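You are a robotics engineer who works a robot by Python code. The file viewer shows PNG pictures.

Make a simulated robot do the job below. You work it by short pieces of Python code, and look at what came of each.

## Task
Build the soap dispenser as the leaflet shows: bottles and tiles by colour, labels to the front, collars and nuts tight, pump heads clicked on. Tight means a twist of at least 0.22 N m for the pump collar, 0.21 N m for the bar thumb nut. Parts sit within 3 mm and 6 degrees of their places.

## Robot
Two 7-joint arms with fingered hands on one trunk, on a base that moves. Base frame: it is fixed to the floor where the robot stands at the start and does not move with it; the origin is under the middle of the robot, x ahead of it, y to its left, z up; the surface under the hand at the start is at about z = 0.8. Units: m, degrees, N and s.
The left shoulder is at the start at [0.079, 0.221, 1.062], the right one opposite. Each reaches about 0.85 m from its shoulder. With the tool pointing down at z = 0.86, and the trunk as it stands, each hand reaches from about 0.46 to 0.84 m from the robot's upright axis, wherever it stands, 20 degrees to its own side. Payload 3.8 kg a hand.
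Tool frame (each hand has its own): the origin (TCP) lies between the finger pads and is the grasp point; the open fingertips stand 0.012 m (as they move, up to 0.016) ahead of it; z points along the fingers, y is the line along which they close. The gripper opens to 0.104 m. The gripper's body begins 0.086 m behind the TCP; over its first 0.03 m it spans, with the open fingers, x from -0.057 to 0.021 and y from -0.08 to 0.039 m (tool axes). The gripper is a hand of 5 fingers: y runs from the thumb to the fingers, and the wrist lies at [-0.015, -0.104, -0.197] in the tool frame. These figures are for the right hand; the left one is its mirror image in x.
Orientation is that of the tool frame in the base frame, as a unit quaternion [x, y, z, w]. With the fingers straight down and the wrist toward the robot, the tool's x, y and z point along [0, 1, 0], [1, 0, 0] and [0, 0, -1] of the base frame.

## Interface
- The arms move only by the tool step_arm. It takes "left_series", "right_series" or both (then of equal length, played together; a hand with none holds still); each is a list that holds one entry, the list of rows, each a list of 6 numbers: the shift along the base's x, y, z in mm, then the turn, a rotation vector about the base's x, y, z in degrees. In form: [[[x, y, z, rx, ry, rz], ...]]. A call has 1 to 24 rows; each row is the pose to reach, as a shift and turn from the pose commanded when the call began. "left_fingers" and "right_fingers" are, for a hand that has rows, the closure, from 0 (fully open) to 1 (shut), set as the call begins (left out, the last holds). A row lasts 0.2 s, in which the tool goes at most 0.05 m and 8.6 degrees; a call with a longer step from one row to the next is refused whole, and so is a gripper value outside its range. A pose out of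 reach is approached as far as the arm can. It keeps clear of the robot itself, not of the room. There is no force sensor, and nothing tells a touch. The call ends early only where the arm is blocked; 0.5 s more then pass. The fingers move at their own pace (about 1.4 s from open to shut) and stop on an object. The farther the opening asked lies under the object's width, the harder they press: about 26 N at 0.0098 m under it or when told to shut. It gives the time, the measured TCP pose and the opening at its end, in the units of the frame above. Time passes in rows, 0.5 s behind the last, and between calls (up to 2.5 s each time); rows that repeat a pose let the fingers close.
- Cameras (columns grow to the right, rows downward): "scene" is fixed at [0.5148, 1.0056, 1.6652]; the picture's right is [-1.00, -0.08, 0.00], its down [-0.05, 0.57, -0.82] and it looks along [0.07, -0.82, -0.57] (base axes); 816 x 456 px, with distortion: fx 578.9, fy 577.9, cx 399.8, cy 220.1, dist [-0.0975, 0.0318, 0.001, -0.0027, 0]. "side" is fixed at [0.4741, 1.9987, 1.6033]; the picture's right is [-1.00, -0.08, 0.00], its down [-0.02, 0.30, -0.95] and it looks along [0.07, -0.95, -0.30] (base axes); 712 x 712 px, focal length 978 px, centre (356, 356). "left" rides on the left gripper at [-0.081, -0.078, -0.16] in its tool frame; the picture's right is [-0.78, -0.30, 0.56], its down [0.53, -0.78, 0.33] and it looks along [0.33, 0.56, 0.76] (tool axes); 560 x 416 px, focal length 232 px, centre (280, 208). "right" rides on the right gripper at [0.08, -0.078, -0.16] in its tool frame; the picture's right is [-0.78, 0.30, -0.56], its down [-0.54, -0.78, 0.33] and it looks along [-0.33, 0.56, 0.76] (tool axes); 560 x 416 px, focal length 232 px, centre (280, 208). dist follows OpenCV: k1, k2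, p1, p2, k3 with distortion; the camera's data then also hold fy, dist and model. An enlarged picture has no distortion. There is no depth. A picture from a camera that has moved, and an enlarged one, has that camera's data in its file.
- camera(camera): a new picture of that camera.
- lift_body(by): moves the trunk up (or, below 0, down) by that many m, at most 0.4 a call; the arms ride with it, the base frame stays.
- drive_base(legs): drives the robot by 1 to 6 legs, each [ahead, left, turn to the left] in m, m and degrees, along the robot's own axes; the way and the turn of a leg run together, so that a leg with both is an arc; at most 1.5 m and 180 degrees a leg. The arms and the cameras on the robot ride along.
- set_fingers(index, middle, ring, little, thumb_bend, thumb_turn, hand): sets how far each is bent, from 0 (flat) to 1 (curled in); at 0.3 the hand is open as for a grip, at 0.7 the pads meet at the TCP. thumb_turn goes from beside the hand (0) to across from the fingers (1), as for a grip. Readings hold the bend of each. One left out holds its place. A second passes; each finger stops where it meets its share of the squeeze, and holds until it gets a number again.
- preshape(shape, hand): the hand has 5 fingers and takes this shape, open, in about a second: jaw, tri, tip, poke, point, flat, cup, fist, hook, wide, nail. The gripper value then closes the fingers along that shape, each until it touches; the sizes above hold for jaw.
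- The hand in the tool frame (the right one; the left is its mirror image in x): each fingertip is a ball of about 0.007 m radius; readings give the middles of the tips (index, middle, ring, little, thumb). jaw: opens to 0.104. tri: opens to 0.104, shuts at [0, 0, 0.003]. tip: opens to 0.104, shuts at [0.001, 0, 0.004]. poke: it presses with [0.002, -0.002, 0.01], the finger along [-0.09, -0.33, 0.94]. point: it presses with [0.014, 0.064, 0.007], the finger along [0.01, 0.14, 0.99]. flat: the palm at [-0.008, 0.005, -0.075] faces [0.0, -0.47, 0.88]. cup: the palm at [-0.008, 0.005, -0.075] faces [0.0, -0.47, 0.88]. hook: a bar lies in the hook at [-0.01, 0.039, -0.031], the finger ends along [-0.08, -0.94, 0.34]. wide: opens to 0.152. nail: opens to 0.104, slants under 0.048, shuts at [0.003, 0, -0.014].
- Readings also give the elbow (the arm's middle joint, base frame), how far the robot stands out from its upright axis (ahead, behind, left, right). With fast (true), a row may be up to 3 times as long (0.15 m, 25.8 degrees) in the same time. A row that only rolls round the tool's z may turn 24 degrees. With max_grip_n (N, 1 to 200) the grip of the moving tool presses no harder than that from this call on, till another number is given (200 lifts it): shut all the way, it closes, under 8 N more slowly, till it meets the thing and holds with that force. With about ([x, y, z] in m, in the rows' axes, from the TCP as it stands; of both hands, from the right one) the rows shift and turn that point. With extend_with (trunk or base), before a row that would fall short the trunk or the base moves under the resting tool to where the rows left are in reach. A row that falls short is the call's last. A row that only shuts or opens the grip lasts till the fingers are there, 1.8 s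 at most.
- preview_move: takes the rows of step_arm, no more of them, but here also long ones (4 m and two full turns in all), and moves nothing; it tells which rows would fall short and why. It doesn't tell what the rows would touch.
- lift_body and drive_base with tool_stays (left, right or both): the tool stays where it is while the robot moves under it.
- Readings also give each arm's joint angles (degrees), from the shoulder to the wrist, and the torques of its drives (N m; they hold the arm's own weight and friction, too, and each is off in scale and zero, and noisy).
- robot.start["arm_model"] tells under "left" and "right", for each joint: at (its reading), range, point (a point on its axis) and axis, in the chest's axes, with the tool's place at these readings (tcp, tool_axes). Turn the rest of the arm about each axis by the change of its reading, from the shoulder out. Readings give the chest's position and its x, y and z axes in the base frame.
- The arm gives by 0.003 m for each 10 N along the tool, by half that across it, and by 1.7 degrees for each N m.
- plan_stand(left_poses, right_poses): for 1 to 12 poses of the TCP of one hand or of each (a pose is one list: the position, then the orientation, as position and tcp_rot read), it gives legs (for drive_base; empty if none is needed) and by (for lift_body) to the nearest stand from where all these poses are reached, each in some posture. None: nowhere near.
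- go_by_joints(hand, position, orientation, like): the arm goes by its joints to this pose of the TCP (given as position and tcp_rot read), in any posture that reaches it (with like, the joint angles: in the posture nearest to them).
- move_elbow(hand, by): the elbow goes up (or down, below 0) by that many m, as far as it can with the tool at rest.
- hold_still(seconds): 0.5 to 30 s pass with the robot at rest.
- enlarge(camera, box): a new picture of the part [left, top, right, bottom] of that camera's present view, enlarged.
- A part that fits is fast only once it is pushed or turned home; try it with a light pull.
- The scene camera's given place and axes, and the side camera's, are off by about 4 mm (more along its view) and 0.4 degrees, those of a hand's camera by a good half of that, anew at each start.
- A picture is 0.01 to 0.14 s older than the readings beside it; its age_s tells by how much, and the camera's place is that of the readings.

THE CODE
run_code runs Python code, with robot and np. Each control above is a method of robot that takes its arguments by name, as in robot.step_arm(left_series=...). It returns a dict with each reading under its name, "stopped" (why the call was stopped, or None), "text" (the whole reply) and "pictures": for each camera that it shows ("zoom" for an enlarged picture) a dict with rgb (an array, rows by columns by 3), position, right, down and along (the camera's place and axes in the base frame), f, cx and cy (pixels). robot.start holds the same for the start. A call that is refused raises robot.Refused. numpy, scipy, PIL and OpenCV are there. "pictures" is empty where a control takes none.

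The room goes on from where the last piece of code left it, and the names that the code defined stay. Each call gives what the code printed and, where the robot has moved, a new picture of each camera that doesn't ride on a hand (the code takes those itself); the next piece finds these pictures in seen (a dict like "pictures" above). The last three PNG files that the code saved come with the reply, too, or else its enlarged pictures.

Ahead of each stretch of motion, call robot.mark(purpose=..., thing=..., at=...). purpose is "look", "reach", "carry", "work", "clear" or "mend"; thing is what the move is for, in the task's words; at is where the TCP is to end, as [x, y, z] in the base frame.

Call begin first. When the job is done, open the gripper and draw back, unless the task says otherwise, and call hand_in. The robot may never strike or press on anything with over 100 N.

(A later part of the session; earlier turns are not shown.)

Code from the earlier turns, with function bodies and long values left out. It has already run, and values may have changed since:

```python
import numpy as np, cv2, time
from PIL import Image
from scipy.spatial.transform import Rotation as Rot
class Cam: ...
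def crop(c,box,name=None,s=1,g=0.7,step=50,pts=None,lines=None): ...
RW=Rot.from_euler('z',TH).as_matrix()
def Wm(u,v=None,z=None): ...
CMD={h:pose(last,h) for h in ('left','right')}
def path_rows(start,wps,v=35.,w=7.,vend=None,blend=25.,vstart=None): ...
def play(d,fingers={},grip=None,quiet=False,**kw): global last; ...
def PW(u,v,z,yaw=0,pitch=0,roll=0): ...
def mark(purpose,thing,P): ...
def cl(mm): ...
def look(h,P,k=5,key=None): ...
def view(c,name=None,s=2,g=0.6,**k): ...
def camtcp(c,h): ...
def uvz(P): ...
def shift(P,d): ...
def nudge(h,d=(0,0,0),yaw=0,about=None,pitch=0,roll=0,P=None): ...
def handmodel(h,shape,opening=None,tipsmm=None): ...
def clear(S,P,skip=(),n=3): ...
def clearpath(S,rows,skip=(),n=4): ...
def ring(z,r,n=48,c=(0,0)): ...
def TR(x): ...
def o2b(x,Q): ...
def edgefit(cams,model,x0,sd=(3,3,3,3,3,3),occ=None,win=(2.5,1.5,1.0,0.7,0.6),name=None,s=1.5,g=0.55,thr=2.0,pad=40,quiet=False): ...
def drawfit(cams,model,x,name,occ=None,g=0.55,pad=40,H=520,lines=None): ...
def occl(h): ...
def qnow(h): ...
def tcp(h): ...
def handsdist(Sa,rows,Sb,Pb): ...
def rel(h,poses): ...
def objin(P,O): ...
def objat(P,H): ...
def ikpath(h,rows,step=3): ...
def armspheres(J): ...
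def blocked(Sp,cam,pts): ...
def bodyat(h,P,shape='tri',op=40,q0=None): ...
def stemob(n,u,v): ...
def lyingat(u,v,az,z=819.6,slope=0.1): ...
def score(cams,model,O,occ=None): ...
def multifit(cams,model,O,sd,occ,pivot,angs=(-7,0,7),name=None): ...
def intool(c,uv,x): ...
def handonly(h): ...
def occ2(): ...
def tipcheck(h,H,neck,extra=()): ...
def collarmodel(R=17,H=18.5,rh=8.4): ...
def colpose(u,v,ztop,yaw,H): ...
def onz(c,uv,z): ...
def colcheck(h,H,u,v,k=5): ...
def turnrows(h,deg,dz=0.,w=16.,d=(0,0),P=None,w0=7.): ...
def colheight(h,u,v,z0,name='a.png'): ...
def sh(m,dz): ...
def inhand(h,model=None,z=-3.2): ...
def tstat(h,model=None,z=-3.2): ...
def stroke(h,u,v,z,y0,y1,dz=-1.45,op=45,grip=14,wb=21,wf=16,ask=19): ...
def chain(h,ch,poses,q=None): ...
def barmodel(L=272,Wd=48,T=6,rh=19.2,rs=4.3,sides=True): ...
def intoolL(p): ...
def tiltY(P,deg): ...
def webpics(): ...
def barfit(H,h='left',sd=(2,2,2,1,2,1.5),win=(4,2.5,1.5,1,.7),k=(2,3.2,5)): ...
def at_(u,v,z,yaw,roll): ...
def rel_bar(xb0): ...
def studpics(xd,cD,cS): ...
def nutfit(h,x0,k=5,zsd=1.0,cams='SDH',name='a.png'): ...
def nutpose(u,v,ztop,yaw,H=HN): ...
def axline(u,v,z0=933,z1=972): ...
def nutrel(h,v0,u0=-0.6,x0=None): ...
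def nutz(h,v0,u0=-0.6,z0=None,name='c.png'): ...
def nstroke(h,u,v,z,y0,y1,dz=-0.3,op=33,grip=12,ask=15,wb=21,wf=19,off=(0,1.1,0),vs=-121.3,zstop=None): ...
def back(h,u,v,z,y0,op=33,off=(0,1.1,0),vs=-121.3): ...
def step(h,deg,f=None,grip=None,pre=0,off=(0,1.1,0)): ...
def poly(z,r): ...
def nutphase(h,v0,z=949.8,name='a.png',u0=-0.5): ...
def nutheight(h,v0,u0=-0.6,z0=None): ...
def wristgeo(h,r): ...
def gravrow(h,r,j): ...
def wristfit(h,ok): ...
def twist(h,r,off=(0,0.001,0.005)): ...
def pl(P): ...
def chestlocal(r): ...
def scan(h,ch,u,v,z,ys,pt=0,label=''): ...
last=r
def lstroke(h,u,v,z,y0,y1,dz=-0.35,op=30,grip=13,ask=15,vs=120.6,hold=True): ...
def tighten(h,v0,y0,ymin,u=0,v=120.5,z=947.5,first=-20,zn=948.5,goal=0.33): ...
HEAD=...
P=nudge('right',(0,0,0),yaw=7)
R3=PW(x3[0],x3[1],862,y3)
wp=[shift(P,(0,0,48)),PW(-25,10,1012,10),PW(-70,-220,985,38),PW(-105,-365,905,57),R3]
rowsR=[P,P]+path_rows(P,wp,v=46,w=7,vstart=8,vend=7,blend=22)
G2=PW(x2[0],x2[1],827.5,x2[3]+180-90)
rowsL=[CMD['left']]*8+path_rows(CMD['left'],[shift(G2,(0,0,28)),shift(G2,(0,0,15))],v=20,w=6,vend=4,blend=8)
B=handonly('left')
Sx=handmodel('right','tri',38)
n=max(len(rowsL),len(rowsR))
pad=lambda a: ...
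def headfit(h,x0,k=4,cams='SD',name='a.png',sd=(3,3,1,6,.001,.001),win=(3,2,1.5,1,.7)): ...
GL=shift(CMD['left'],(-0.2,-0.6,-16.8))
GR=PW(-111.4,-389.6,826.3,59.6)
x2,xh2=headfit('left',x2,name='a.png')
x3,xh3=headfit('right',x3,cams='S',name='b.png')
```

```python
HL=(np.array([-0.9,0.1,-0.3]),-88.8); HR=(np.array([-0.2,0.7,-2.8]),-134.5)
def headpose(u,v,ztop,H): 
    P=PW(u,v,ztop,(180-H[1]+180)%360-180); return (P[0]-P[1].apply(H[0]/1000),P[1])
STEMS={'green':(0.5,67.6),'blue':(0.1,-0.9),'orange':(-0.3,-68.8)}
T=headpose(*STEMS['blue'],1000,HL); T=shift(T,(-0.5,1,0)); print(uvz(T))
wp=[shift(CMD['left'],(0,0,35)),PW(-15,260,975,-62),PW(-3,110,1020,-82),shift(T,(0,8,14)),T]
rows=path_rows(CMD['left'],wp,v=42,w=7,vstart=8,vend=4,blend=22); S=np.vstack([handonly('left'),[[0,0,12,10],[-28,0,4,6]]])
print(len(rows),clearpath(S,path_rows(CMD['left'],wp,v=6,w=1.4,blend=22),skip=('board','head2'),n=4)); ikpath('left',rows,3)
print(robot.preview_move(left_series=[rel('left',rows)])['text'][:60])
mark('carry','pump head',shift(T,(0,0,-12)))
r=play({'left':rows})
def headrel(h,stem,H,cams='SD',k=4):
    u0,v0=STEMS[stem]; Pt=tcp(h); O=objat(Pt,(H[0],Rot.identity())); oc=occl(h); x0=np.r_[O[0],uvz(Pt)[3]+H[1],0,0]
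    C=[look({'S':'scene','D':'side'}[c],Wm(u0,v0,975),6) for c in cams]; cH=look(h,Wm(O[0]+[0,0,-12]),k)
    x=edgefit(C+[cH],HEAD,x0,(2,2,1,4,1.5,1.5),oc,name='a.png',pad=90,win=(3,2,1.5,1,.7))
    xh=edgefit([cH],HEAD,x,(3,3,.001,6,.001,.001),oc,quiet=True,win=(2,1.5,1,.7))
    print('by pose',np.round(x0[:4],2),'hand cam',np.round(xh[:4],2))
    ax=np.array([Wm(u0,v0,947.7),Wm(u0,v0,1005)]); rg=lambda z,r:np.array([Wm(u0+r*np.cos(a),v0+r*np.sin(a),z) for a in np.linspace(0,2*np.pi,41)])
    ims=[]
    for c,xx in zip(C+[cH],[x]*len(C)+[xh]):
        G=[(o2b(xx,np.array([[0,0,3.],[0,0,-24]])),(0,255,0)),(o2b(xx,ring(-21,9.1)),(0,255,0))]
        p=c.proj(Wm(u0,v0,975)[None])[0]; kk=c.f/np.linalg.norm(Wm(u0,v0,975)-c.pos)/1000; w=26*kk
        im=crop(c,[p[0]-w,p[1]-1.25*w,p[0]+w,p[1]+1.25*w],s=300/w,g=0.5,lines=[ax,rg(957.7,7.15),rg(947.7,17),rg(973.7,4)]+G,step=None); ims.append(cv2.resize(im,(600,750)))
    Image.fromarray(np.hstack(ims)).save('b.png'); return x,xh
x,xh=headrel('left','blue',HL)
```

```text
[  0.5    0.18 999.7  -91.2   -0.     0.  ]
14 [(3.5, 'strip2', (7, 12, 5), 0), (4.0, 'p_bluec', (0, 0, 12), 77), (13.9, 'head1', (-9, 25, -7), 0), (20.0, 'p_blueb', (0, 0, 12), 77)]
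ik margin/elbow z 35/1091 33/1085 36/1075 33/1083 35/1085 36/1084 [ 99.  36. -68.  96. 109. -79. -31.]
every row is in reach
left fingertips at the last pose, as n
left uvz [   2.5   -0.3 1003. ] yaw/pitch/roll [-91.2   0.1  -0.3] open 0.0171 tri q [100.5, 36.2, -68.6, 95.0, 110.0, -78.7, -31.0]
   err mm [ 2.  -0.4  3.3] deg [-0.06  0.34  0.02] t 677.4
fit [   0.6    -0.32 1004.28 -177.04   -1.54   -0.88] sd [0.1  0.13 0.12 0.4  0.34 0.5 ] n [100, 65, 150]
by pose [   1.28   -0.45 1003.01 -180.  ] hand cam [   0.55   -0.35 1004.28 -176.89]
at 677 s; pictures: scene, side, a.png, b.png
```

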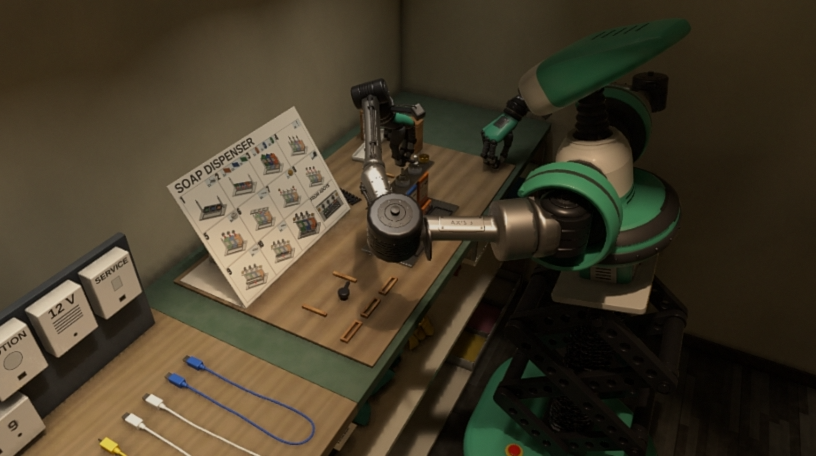

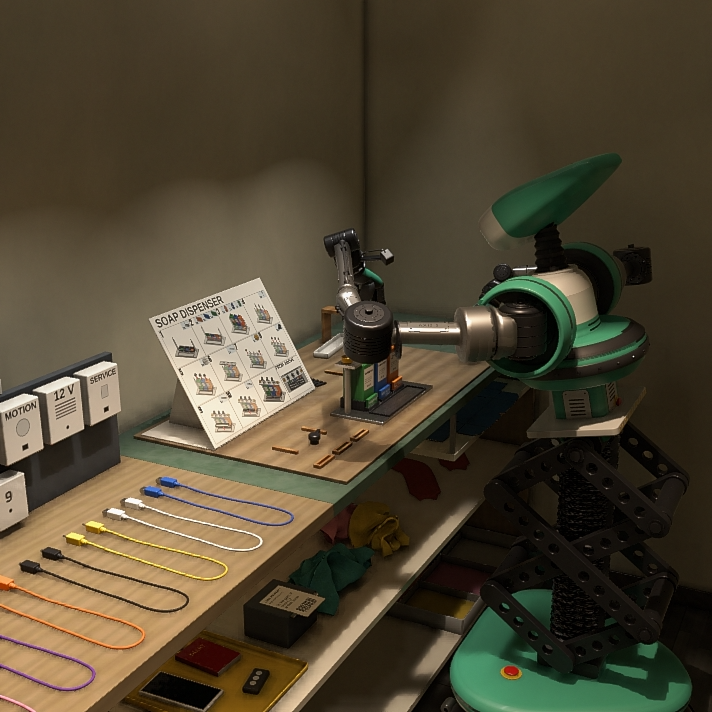

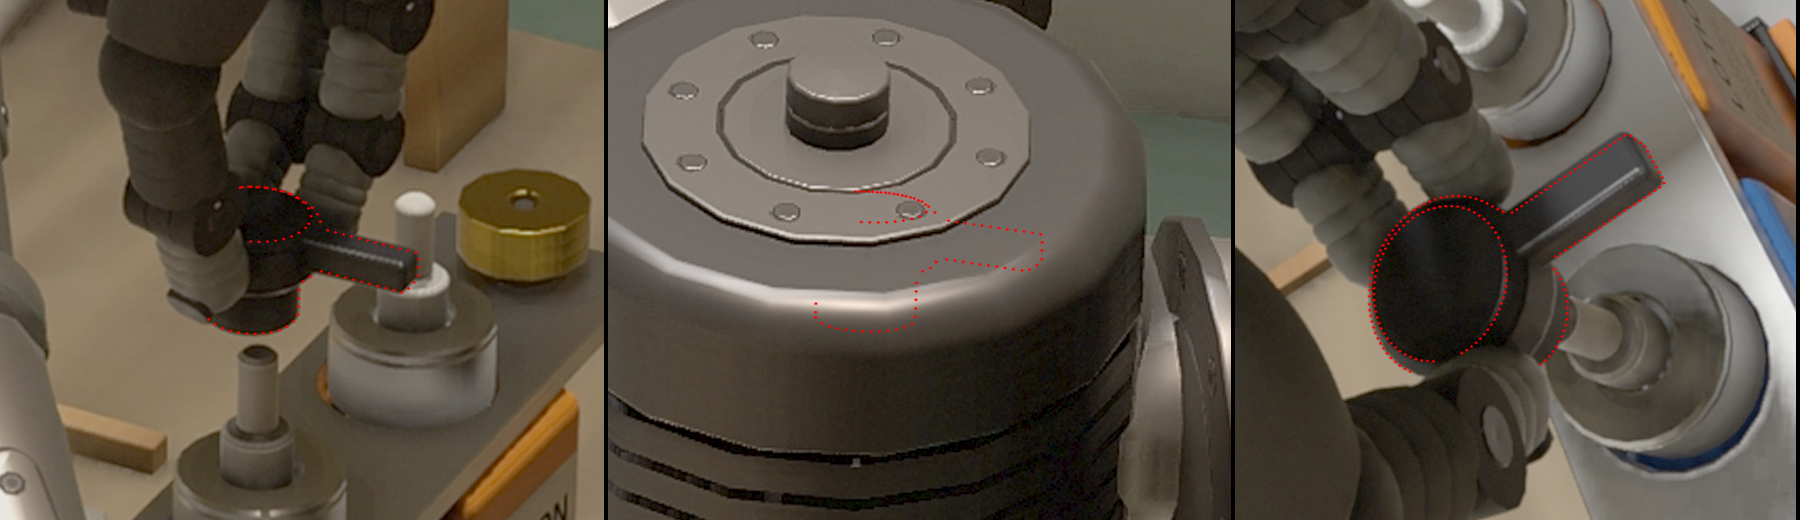

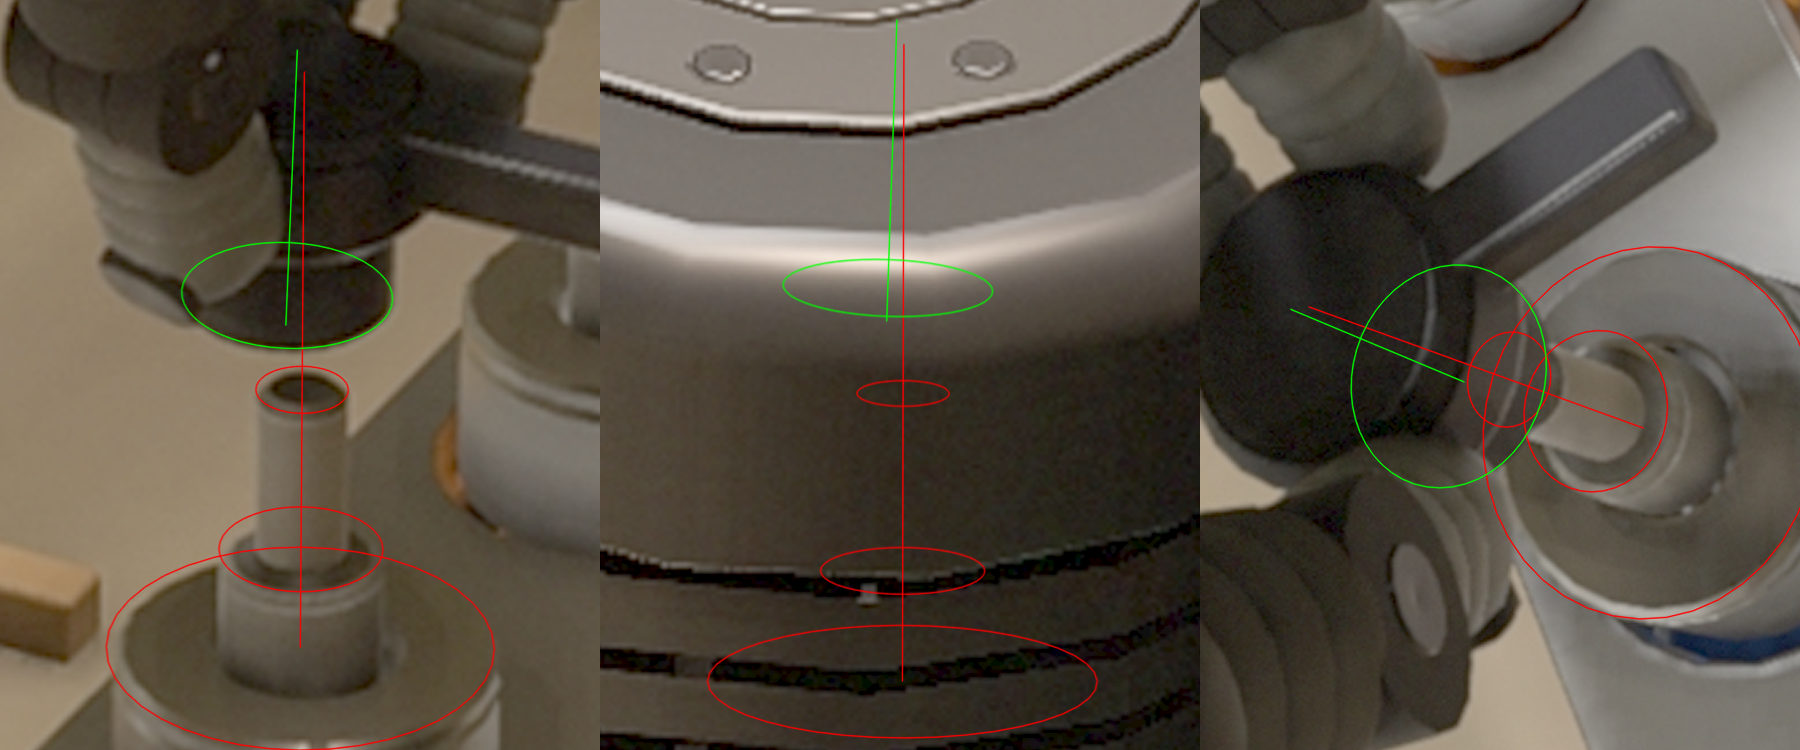

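```python
P=nudge('left',(-1.2,-0.4,-7.5),yaw=-3)
r=play({'left':[shift(P,(0,0,3)),P]})
HL=(HL[0]+[0,0,-1.0],-85.8)
x,xh=headrel('left','blue',HL,cams='S')
```

```text
left uvz [  0.8   1.  997.6] yaw/pitch/roll [-94.1   0.   -0.1] open 0.0171 tri q [99.7, 35.8, -68.5, 94.7, 110.5, -79.4, -34.0]
   err mm [1.5 1.2 5.4] deg [-0.02  0.11  0.1 ] t 678.1
fit [  -2.44   -0.65  998.42 -181.8    -1.26   -1.22] sd [0.14 0.16 0.18 0.49 0.51 0.62] n [92, 144]
by pose [  -1.19   -0.    998.81 -179.89] hand cam [  -2.65   -0.71  998.42 -181.79]
at 678 s; pictures: scene, side, a.png, b.png
```

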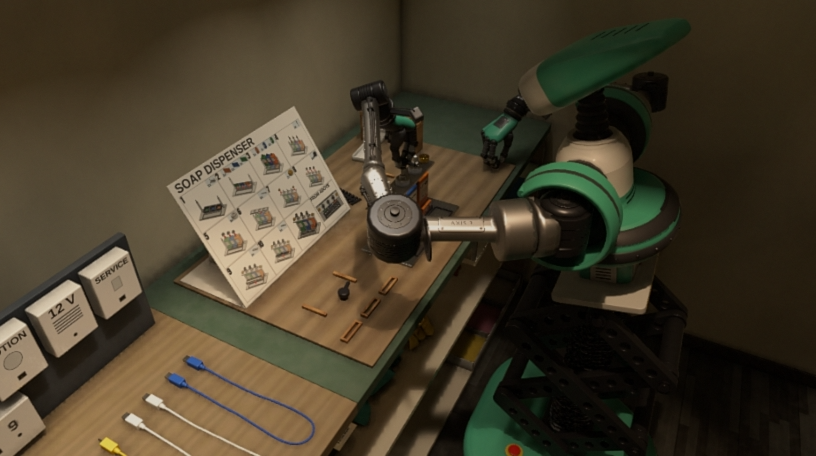

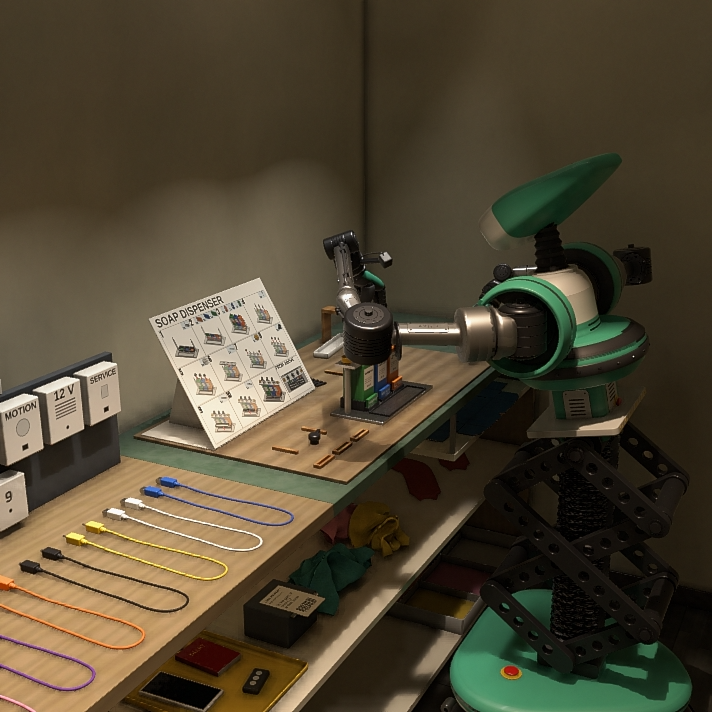

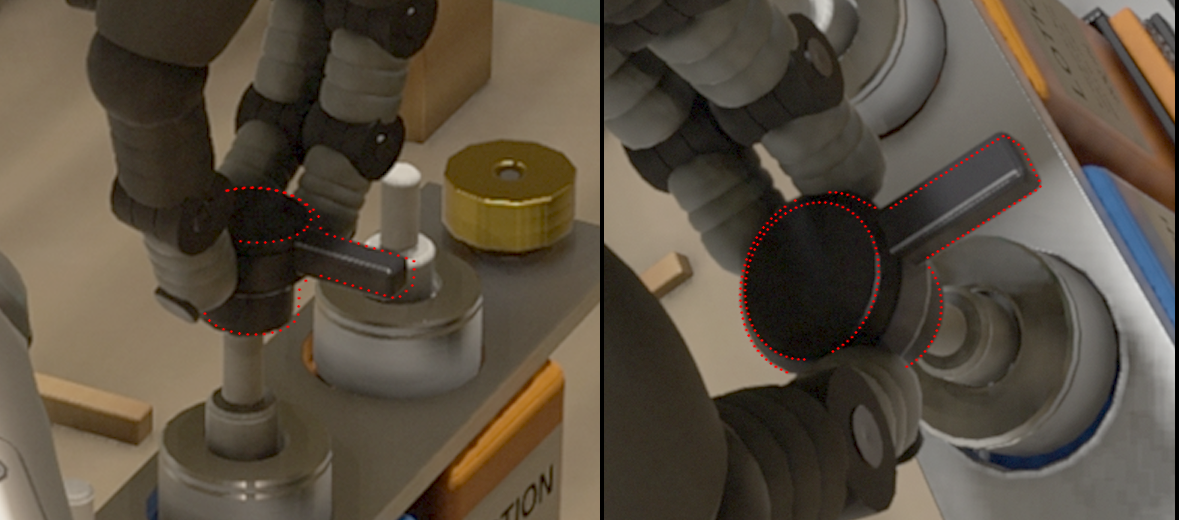

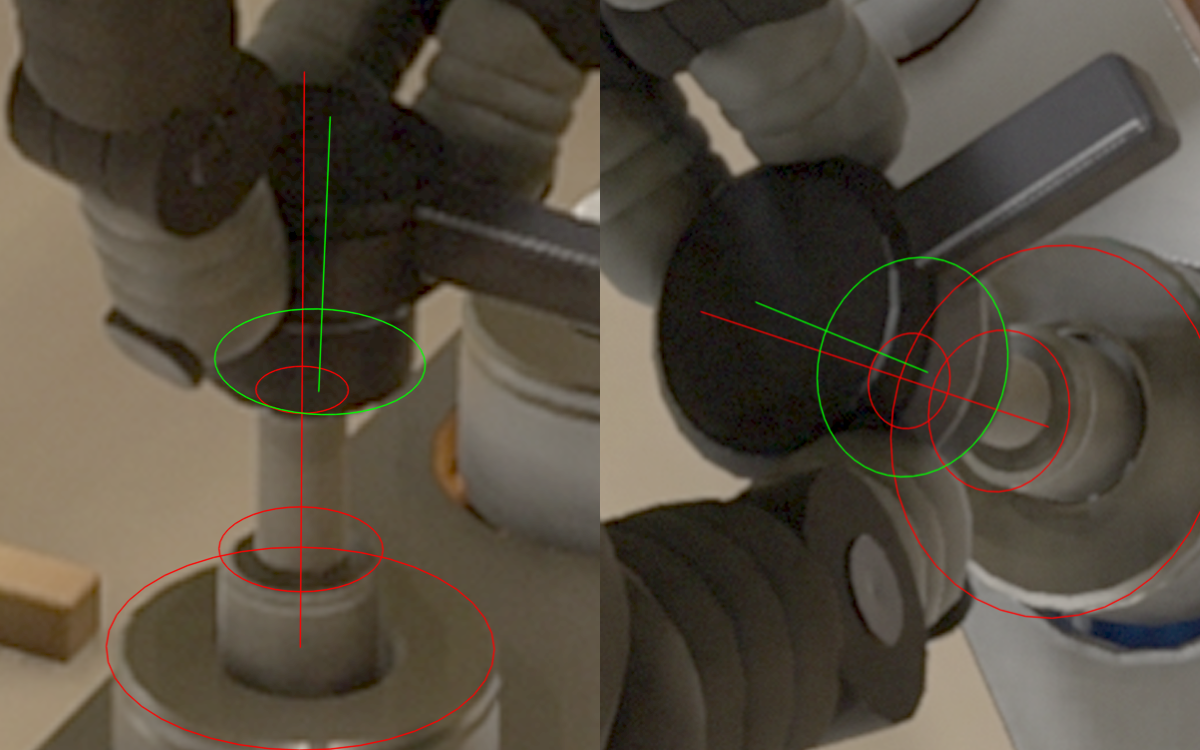

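```python
def force(h,r0,r=None):
    """force of the hand on the thing (work frame), from the change of the drive torques"""
    r=r or last; A,Pn,Rt=wristgeo(h,r); J=np.cross(A,-Pn)@RW; d=np.array(r[h+'_joint torques'])-np.array(r0[h+'_joint torques'])
    w=1/np.array([.7,.6,.5,.4,.12,.12,.08]); return np.round(np.linalg.lstsq(J*w[:,None],d*w,rcond=None)[0],1)
def headz(h,stem,H,z0=None,name='c.png',yaw0=None):
    u0,v0=STEMS[stem]; Pt=tcp(h); O=objat(Pt,(H[0],Rot.identity())); oc=occl(h)
    cS=look('scene',Wm(u0,v0,975),6); cH=look(h,Wm(O[0]+[0,0,-12]),4)
    x0=np.r_[u0,v0,z0 or O[0][2],yaw0 if yaw0 is not None else uvz(Pt)[3]+H[1],0,0]
    x=edgefit([cS],HEAD,x0,(1,.001,3,.001,.001,.001),oc,quiet=True,win=(3,2,1,.7))
    xh=edgefit([cH],HEAD,x,(3,3,.001,6,.001,.001),oc,quiet=True,win=(3,2,1,.7))
    p=cS.proj(Wm(u0,v0,972)[None])[0]; a=crop(cS,[p[0]-70,p[1]-65,p[0]+100,p[1]+65],s=5,g=0.45,lines=[o2b(x,ring(0,10.8)),o2b(x,ring(-21,9.1))],step=None)
    drawfit([cH],HEAD,xh,'t.png',oc,0.5,70); b=np.array(Image.open('t.png')); import os; os.remove('t.png'); b=cv2.resize(b,(int(b.shape[1]*650/b.shape[0]),650))
    Image.fromarray(np.hstack([a,b])).save(name)
    print('tcp',uvz(Pt)[:4],'cmd z %.1f'%uvz(CMD[h])[2],'head (scene)',np.round(x[:3],2),'hand cam',np.round(xh[[0,1,3]],1),'tips z',[round(f[2]*1000,1) for f in np.array(last[h+'_fingertips'])[[0,1,4]]]); return x,xh
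r0=last; P=shift(CMD['left'],(0.4,0.1,0))
r=play({'left':[shift(P,(0,0,-d)) for d in (2.5,4.5,6.5,8.5)]},quiet=True); print('force',force('left',r0))
x,xh=headz('left','blue',HL)
```

```text
force [-0.5 -0.7 -8.1]
tcp [ -1.42   1.5  989.33 -94.13] cmd z 983.7 head (scene) [  0.24  -0.9  990.12] hand cam [  -1.8    0.9 -173. ] tips z [np.float64(4.1), np.float64(4.1), np.float64(1.0)]
at 679 s; pictures: scene, side, c.png
```

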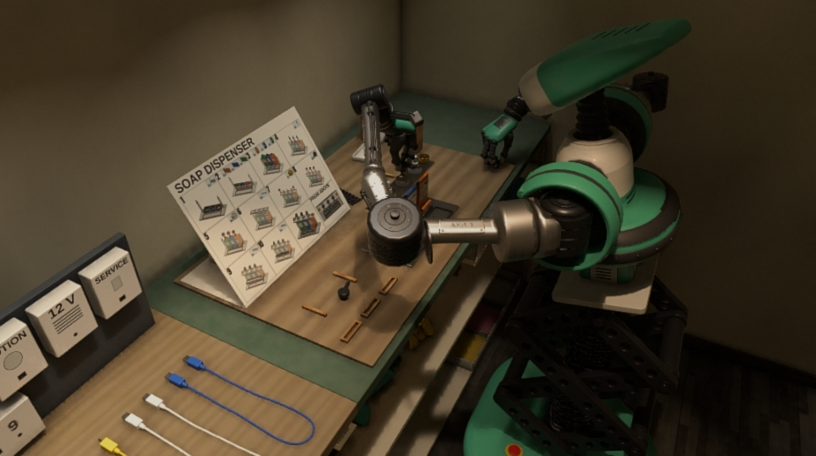

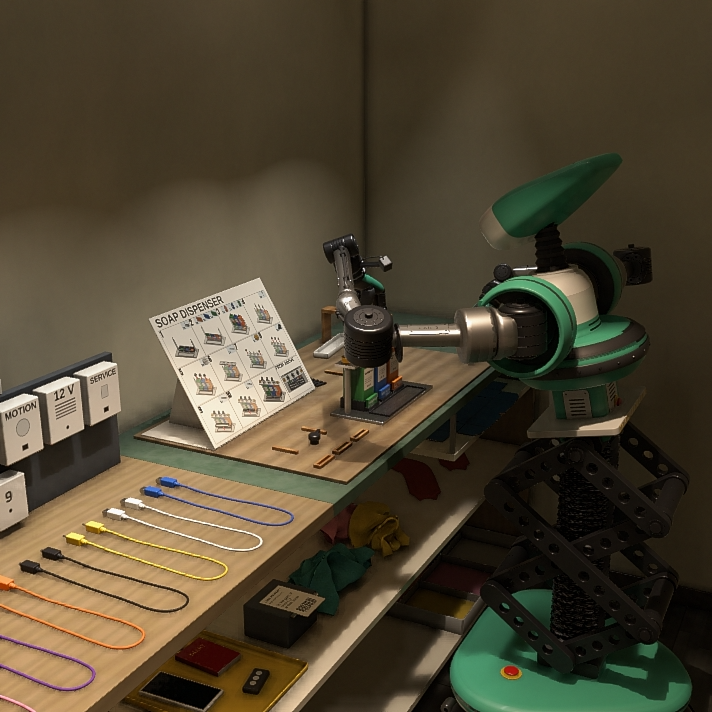

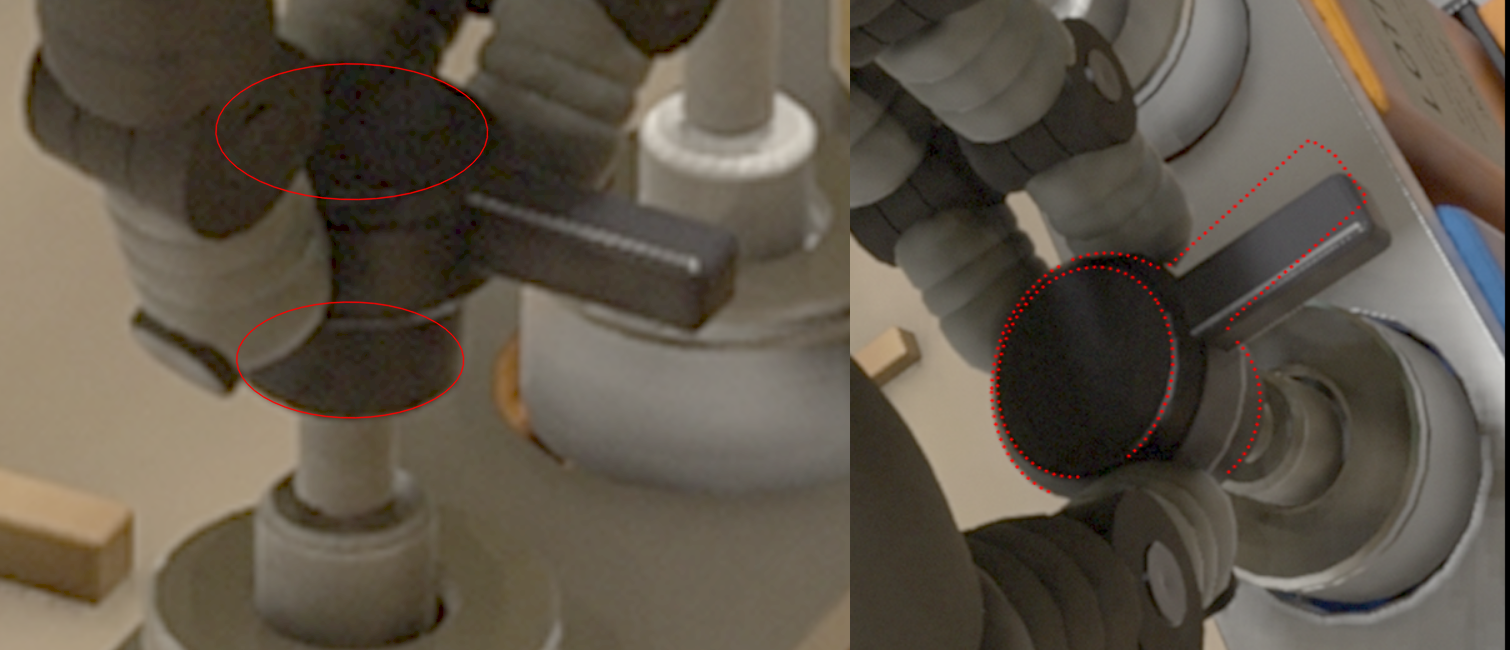

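```python
print(r0['left_joint torques'],last['left_joint torques'])
P=CMD['left']; r=play({'left':[shift(P,(0,0,-d)) for d in (1.5,3)]},quiet=True); print('force',force('left',r0),last['left_joint torques'])
x,xh=headz('left','blue',HL,yaw0=-182)
```

```text
[18.22, 0.67, 12.18, 0.49, 0.14, 0.58, 0.03] [14.24, 1.67, 8.62, 0.74, -0.16, 0.09, -0.05]
force [ -0.6  -2.  -11.8] [13.54, 0.63, 6.71, 0.54, -0.22, -0.04, -0.1]
tcp [ -1.01   1.86 988.34 -94.05] cmd z 980.7 head (scene) [  0.03  -0.9  989.4 ] hand cam [  -1.9    1.  -180.7] tips z [np.float64(4.1), np.float64(4.0), np.float64(2.4)]
at 680 s; pictures: scene, side, c.png
```

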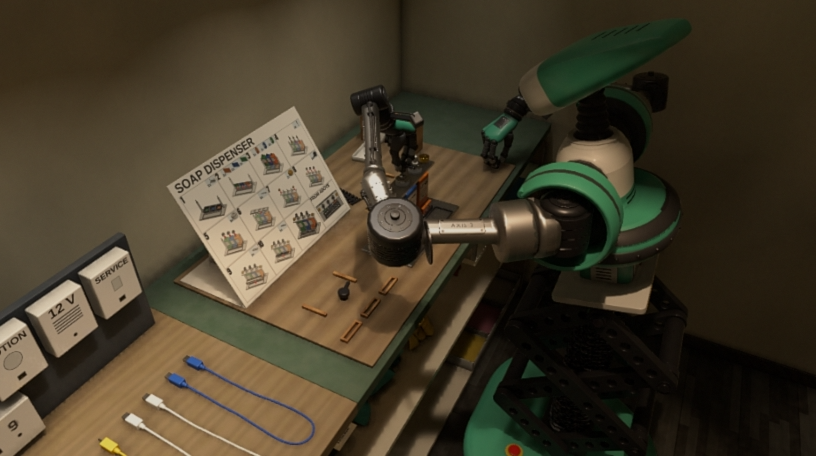

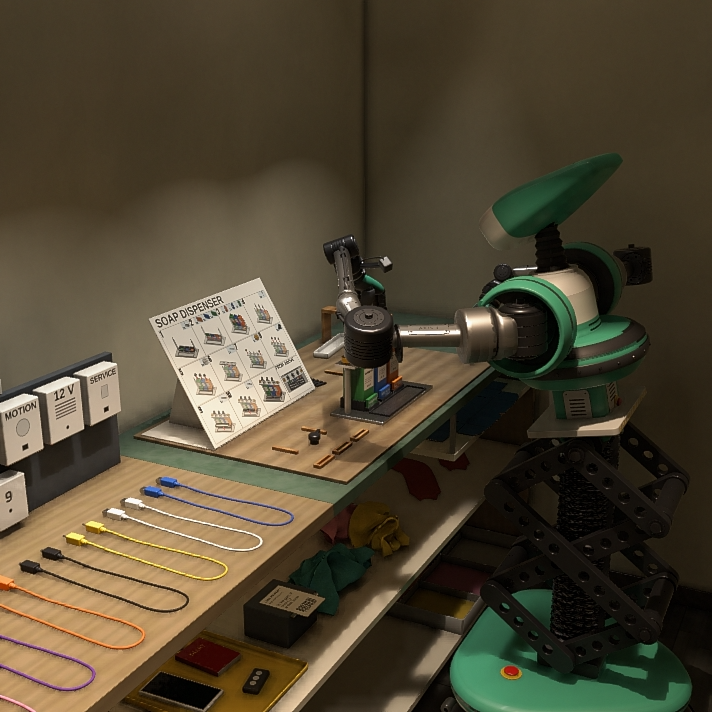

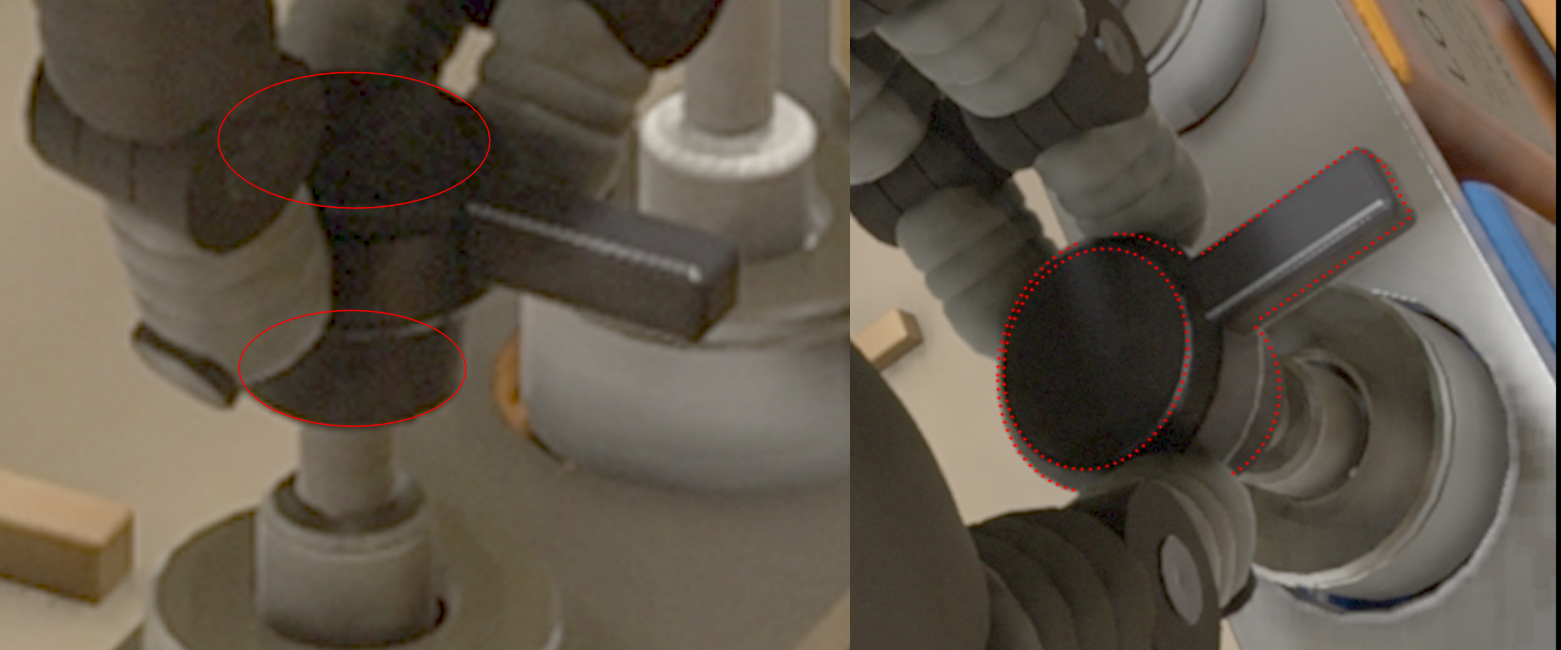

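```python
for i in range(4):
    P=CMD['left']; r=play({'left':[shift(P,(0,0,-2))]},{'left':cl(6)} if i==0 else {},grip=26 if i==0 else None,quiet=True); Fz=force('left',r0); print('force',Fz,end=' ')
    zprev=x[2]; x,xh=headz('left','blue',HL,yaw0=-181,z0=x[2]-1)
    if x[2]<zprev-1.6 or Fz[2]<-24: break
```

```text
force [ -0.3  -2.1 -10.8] tcp [  0.72   0.84 986.19 -94.06] cmd z 978.7 head (scene) [  0.34  -0.9  987.12] hand cam [  -0.2   -0.9 -181.8] tips z [np.float64(3.8), np.float64(2.8), np.float64(2.4)]
at 681 s; pictures: scene, side, c.png
```

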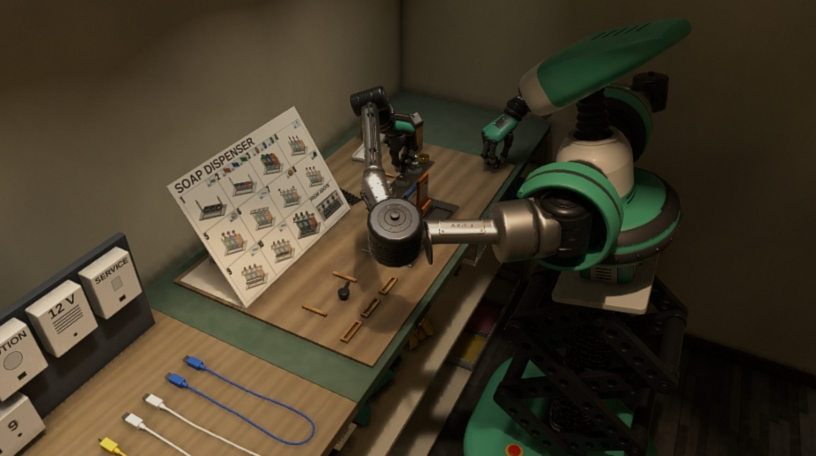

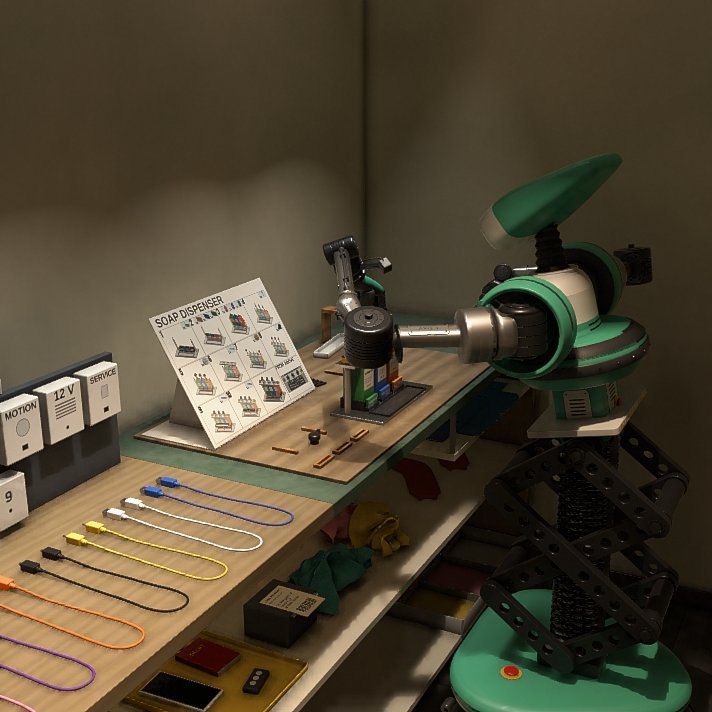

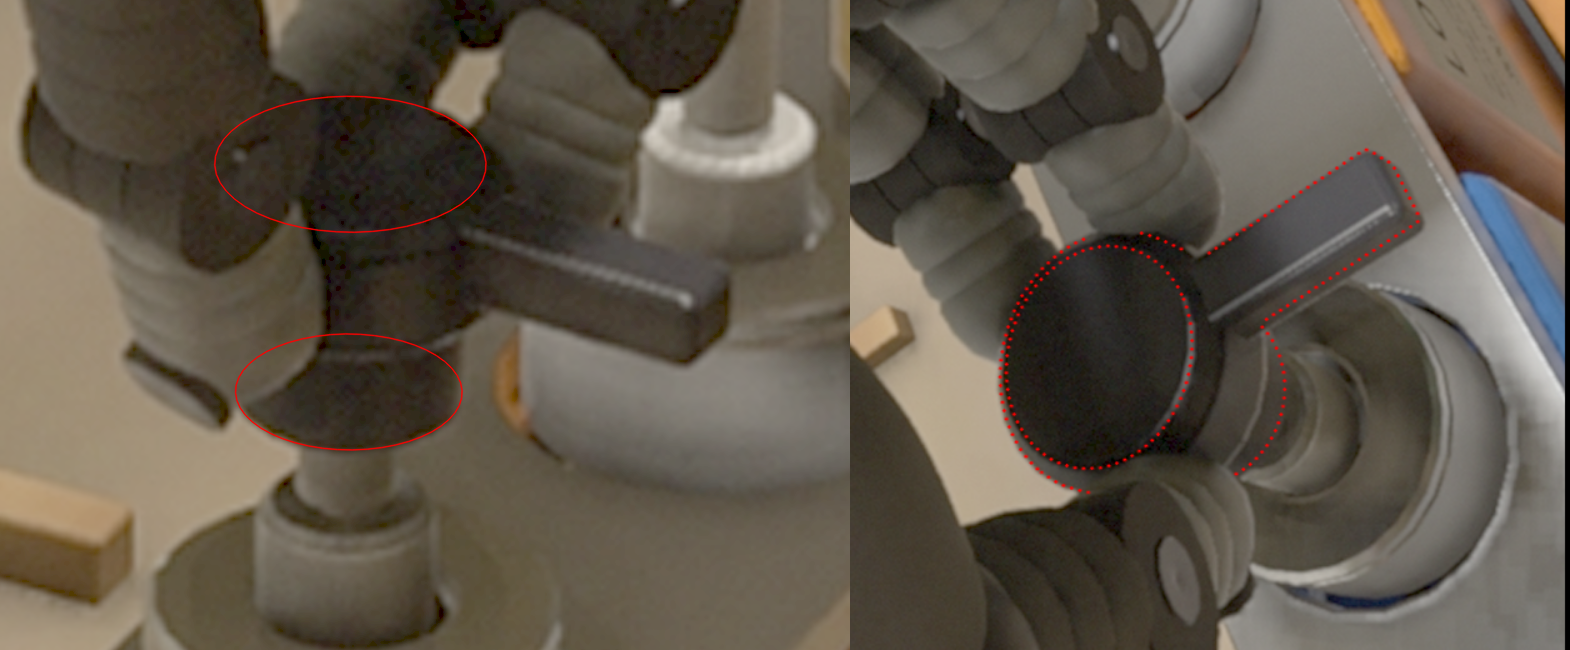

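```python
for i in range(3):
    P=CMD['left']; r=play({'left':[shift(P,(0,0,-2))]},quiet=True); Fz=force('left',r0); print('force',Fz,end=' ')
    zprev=x[2]; x,xh=headz('left','blue',HL,yaw0=-181,z0=x[2]-1)
    if Fz[2]<-18: break
```

```text
force [ -0.5  -2.3 -10.9] tcp [  0.98   1.37 984.12 -94.06] cmd z 976.7 head (scene) [  0.29  -0.9  985.11] hand cam [   0.5    1.  -182.1] tips z [np.float64(3.8), np.float64(2.8), np.float64(2.4)]
force [ -0.6  -3.  -14.5] tcp [  0.62   1.27 982.96 -94.07] cmd z 974.7 head (scene) [  0.24  -0.9  984.71] hand cam [  -0.8    1.3 -182.3] tips z [np.float64(3.8), np.float64(2.8), np.float64(2.4)]
force [  0.3  -4.  -19.5] tcp [ -0.12   0.66 983.16 -94.05] cmd z 972.7 head (scene) [  0.34  -0.9  984.58] hand cam [  -0.1   -0.8 -181.4] tips z [np.float64(2.8), np.float64(2.8), np.float64(2.4)]
at 682 s; pictures: scene, side, c.png
```

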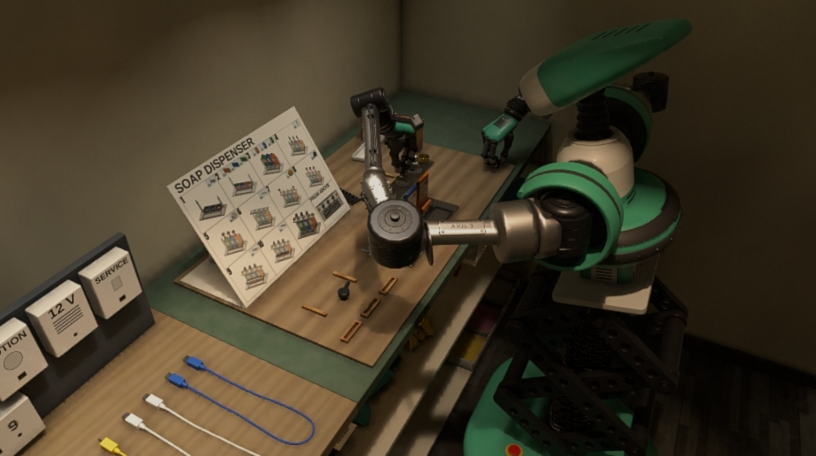

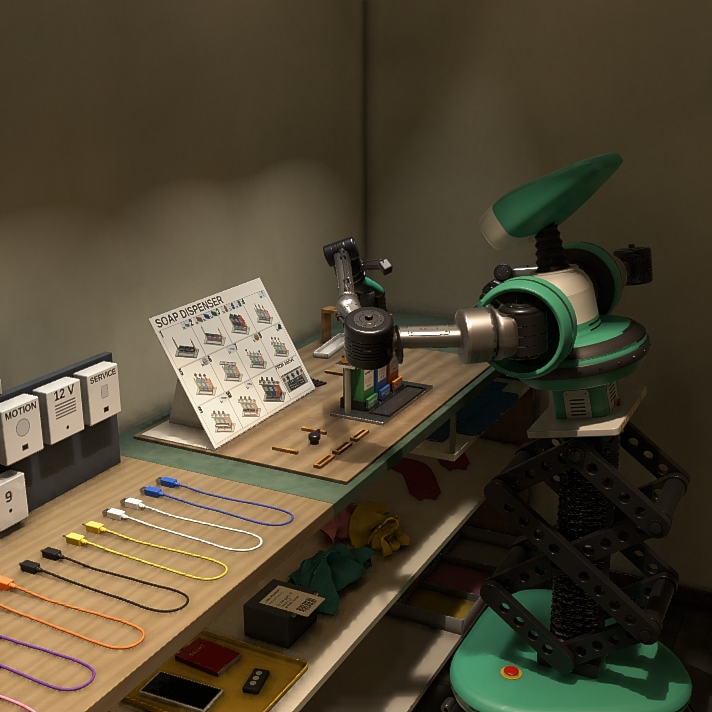

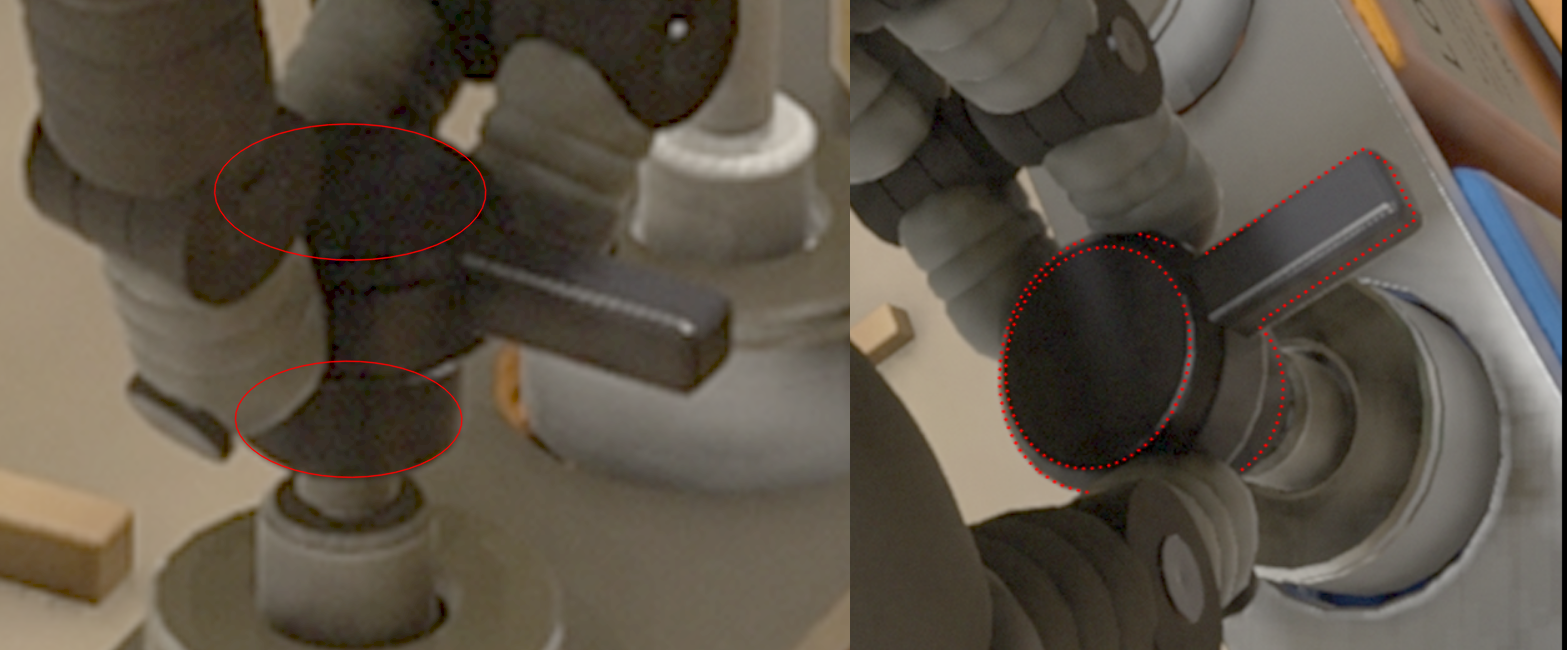

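```python
for i in range(2):
    P=CMD['left']; r=play({'left':[shift(P,(0,0.3,-2))]},quiet=True); Fz=force('left',r0); print('force',Fz,end=' ')
    zprev=x[2]; x,xh=headz('left','blue',HL,yaw0=-181,z0=x[2]-0.3)
    if Fz[2]<-26 or x[2]<zprev-0.8: break
c=look('scene',Wm(195,140,880),6); view(c,'a.png',s=2.2)
```

```text
force [ -0.8  -5.  -22.3] tcp [ -0.44   0.45 982.88 -94.04] cmd z 970.7 head (scene) [  0.18  -0.9  984.53] hand cam [  -0.5   -0.8 -181.2] tips z [np.float64(2.8), np.float64(2.8), np.float64(2.4)]
force [ -1.8  -5.8 -26.3] tcp [ -0.47   0.14 982.72 -93.98] cmd z 968.7 head (scene) [  0.04  -0.9  984.44] hand cam [  -0.2    0.2 -181.8] tips z [np.float64(2.8), np.float64(2.8), np.float64(2.4)]
at 683 s; pictures: scene, side, c.png, a.png
```

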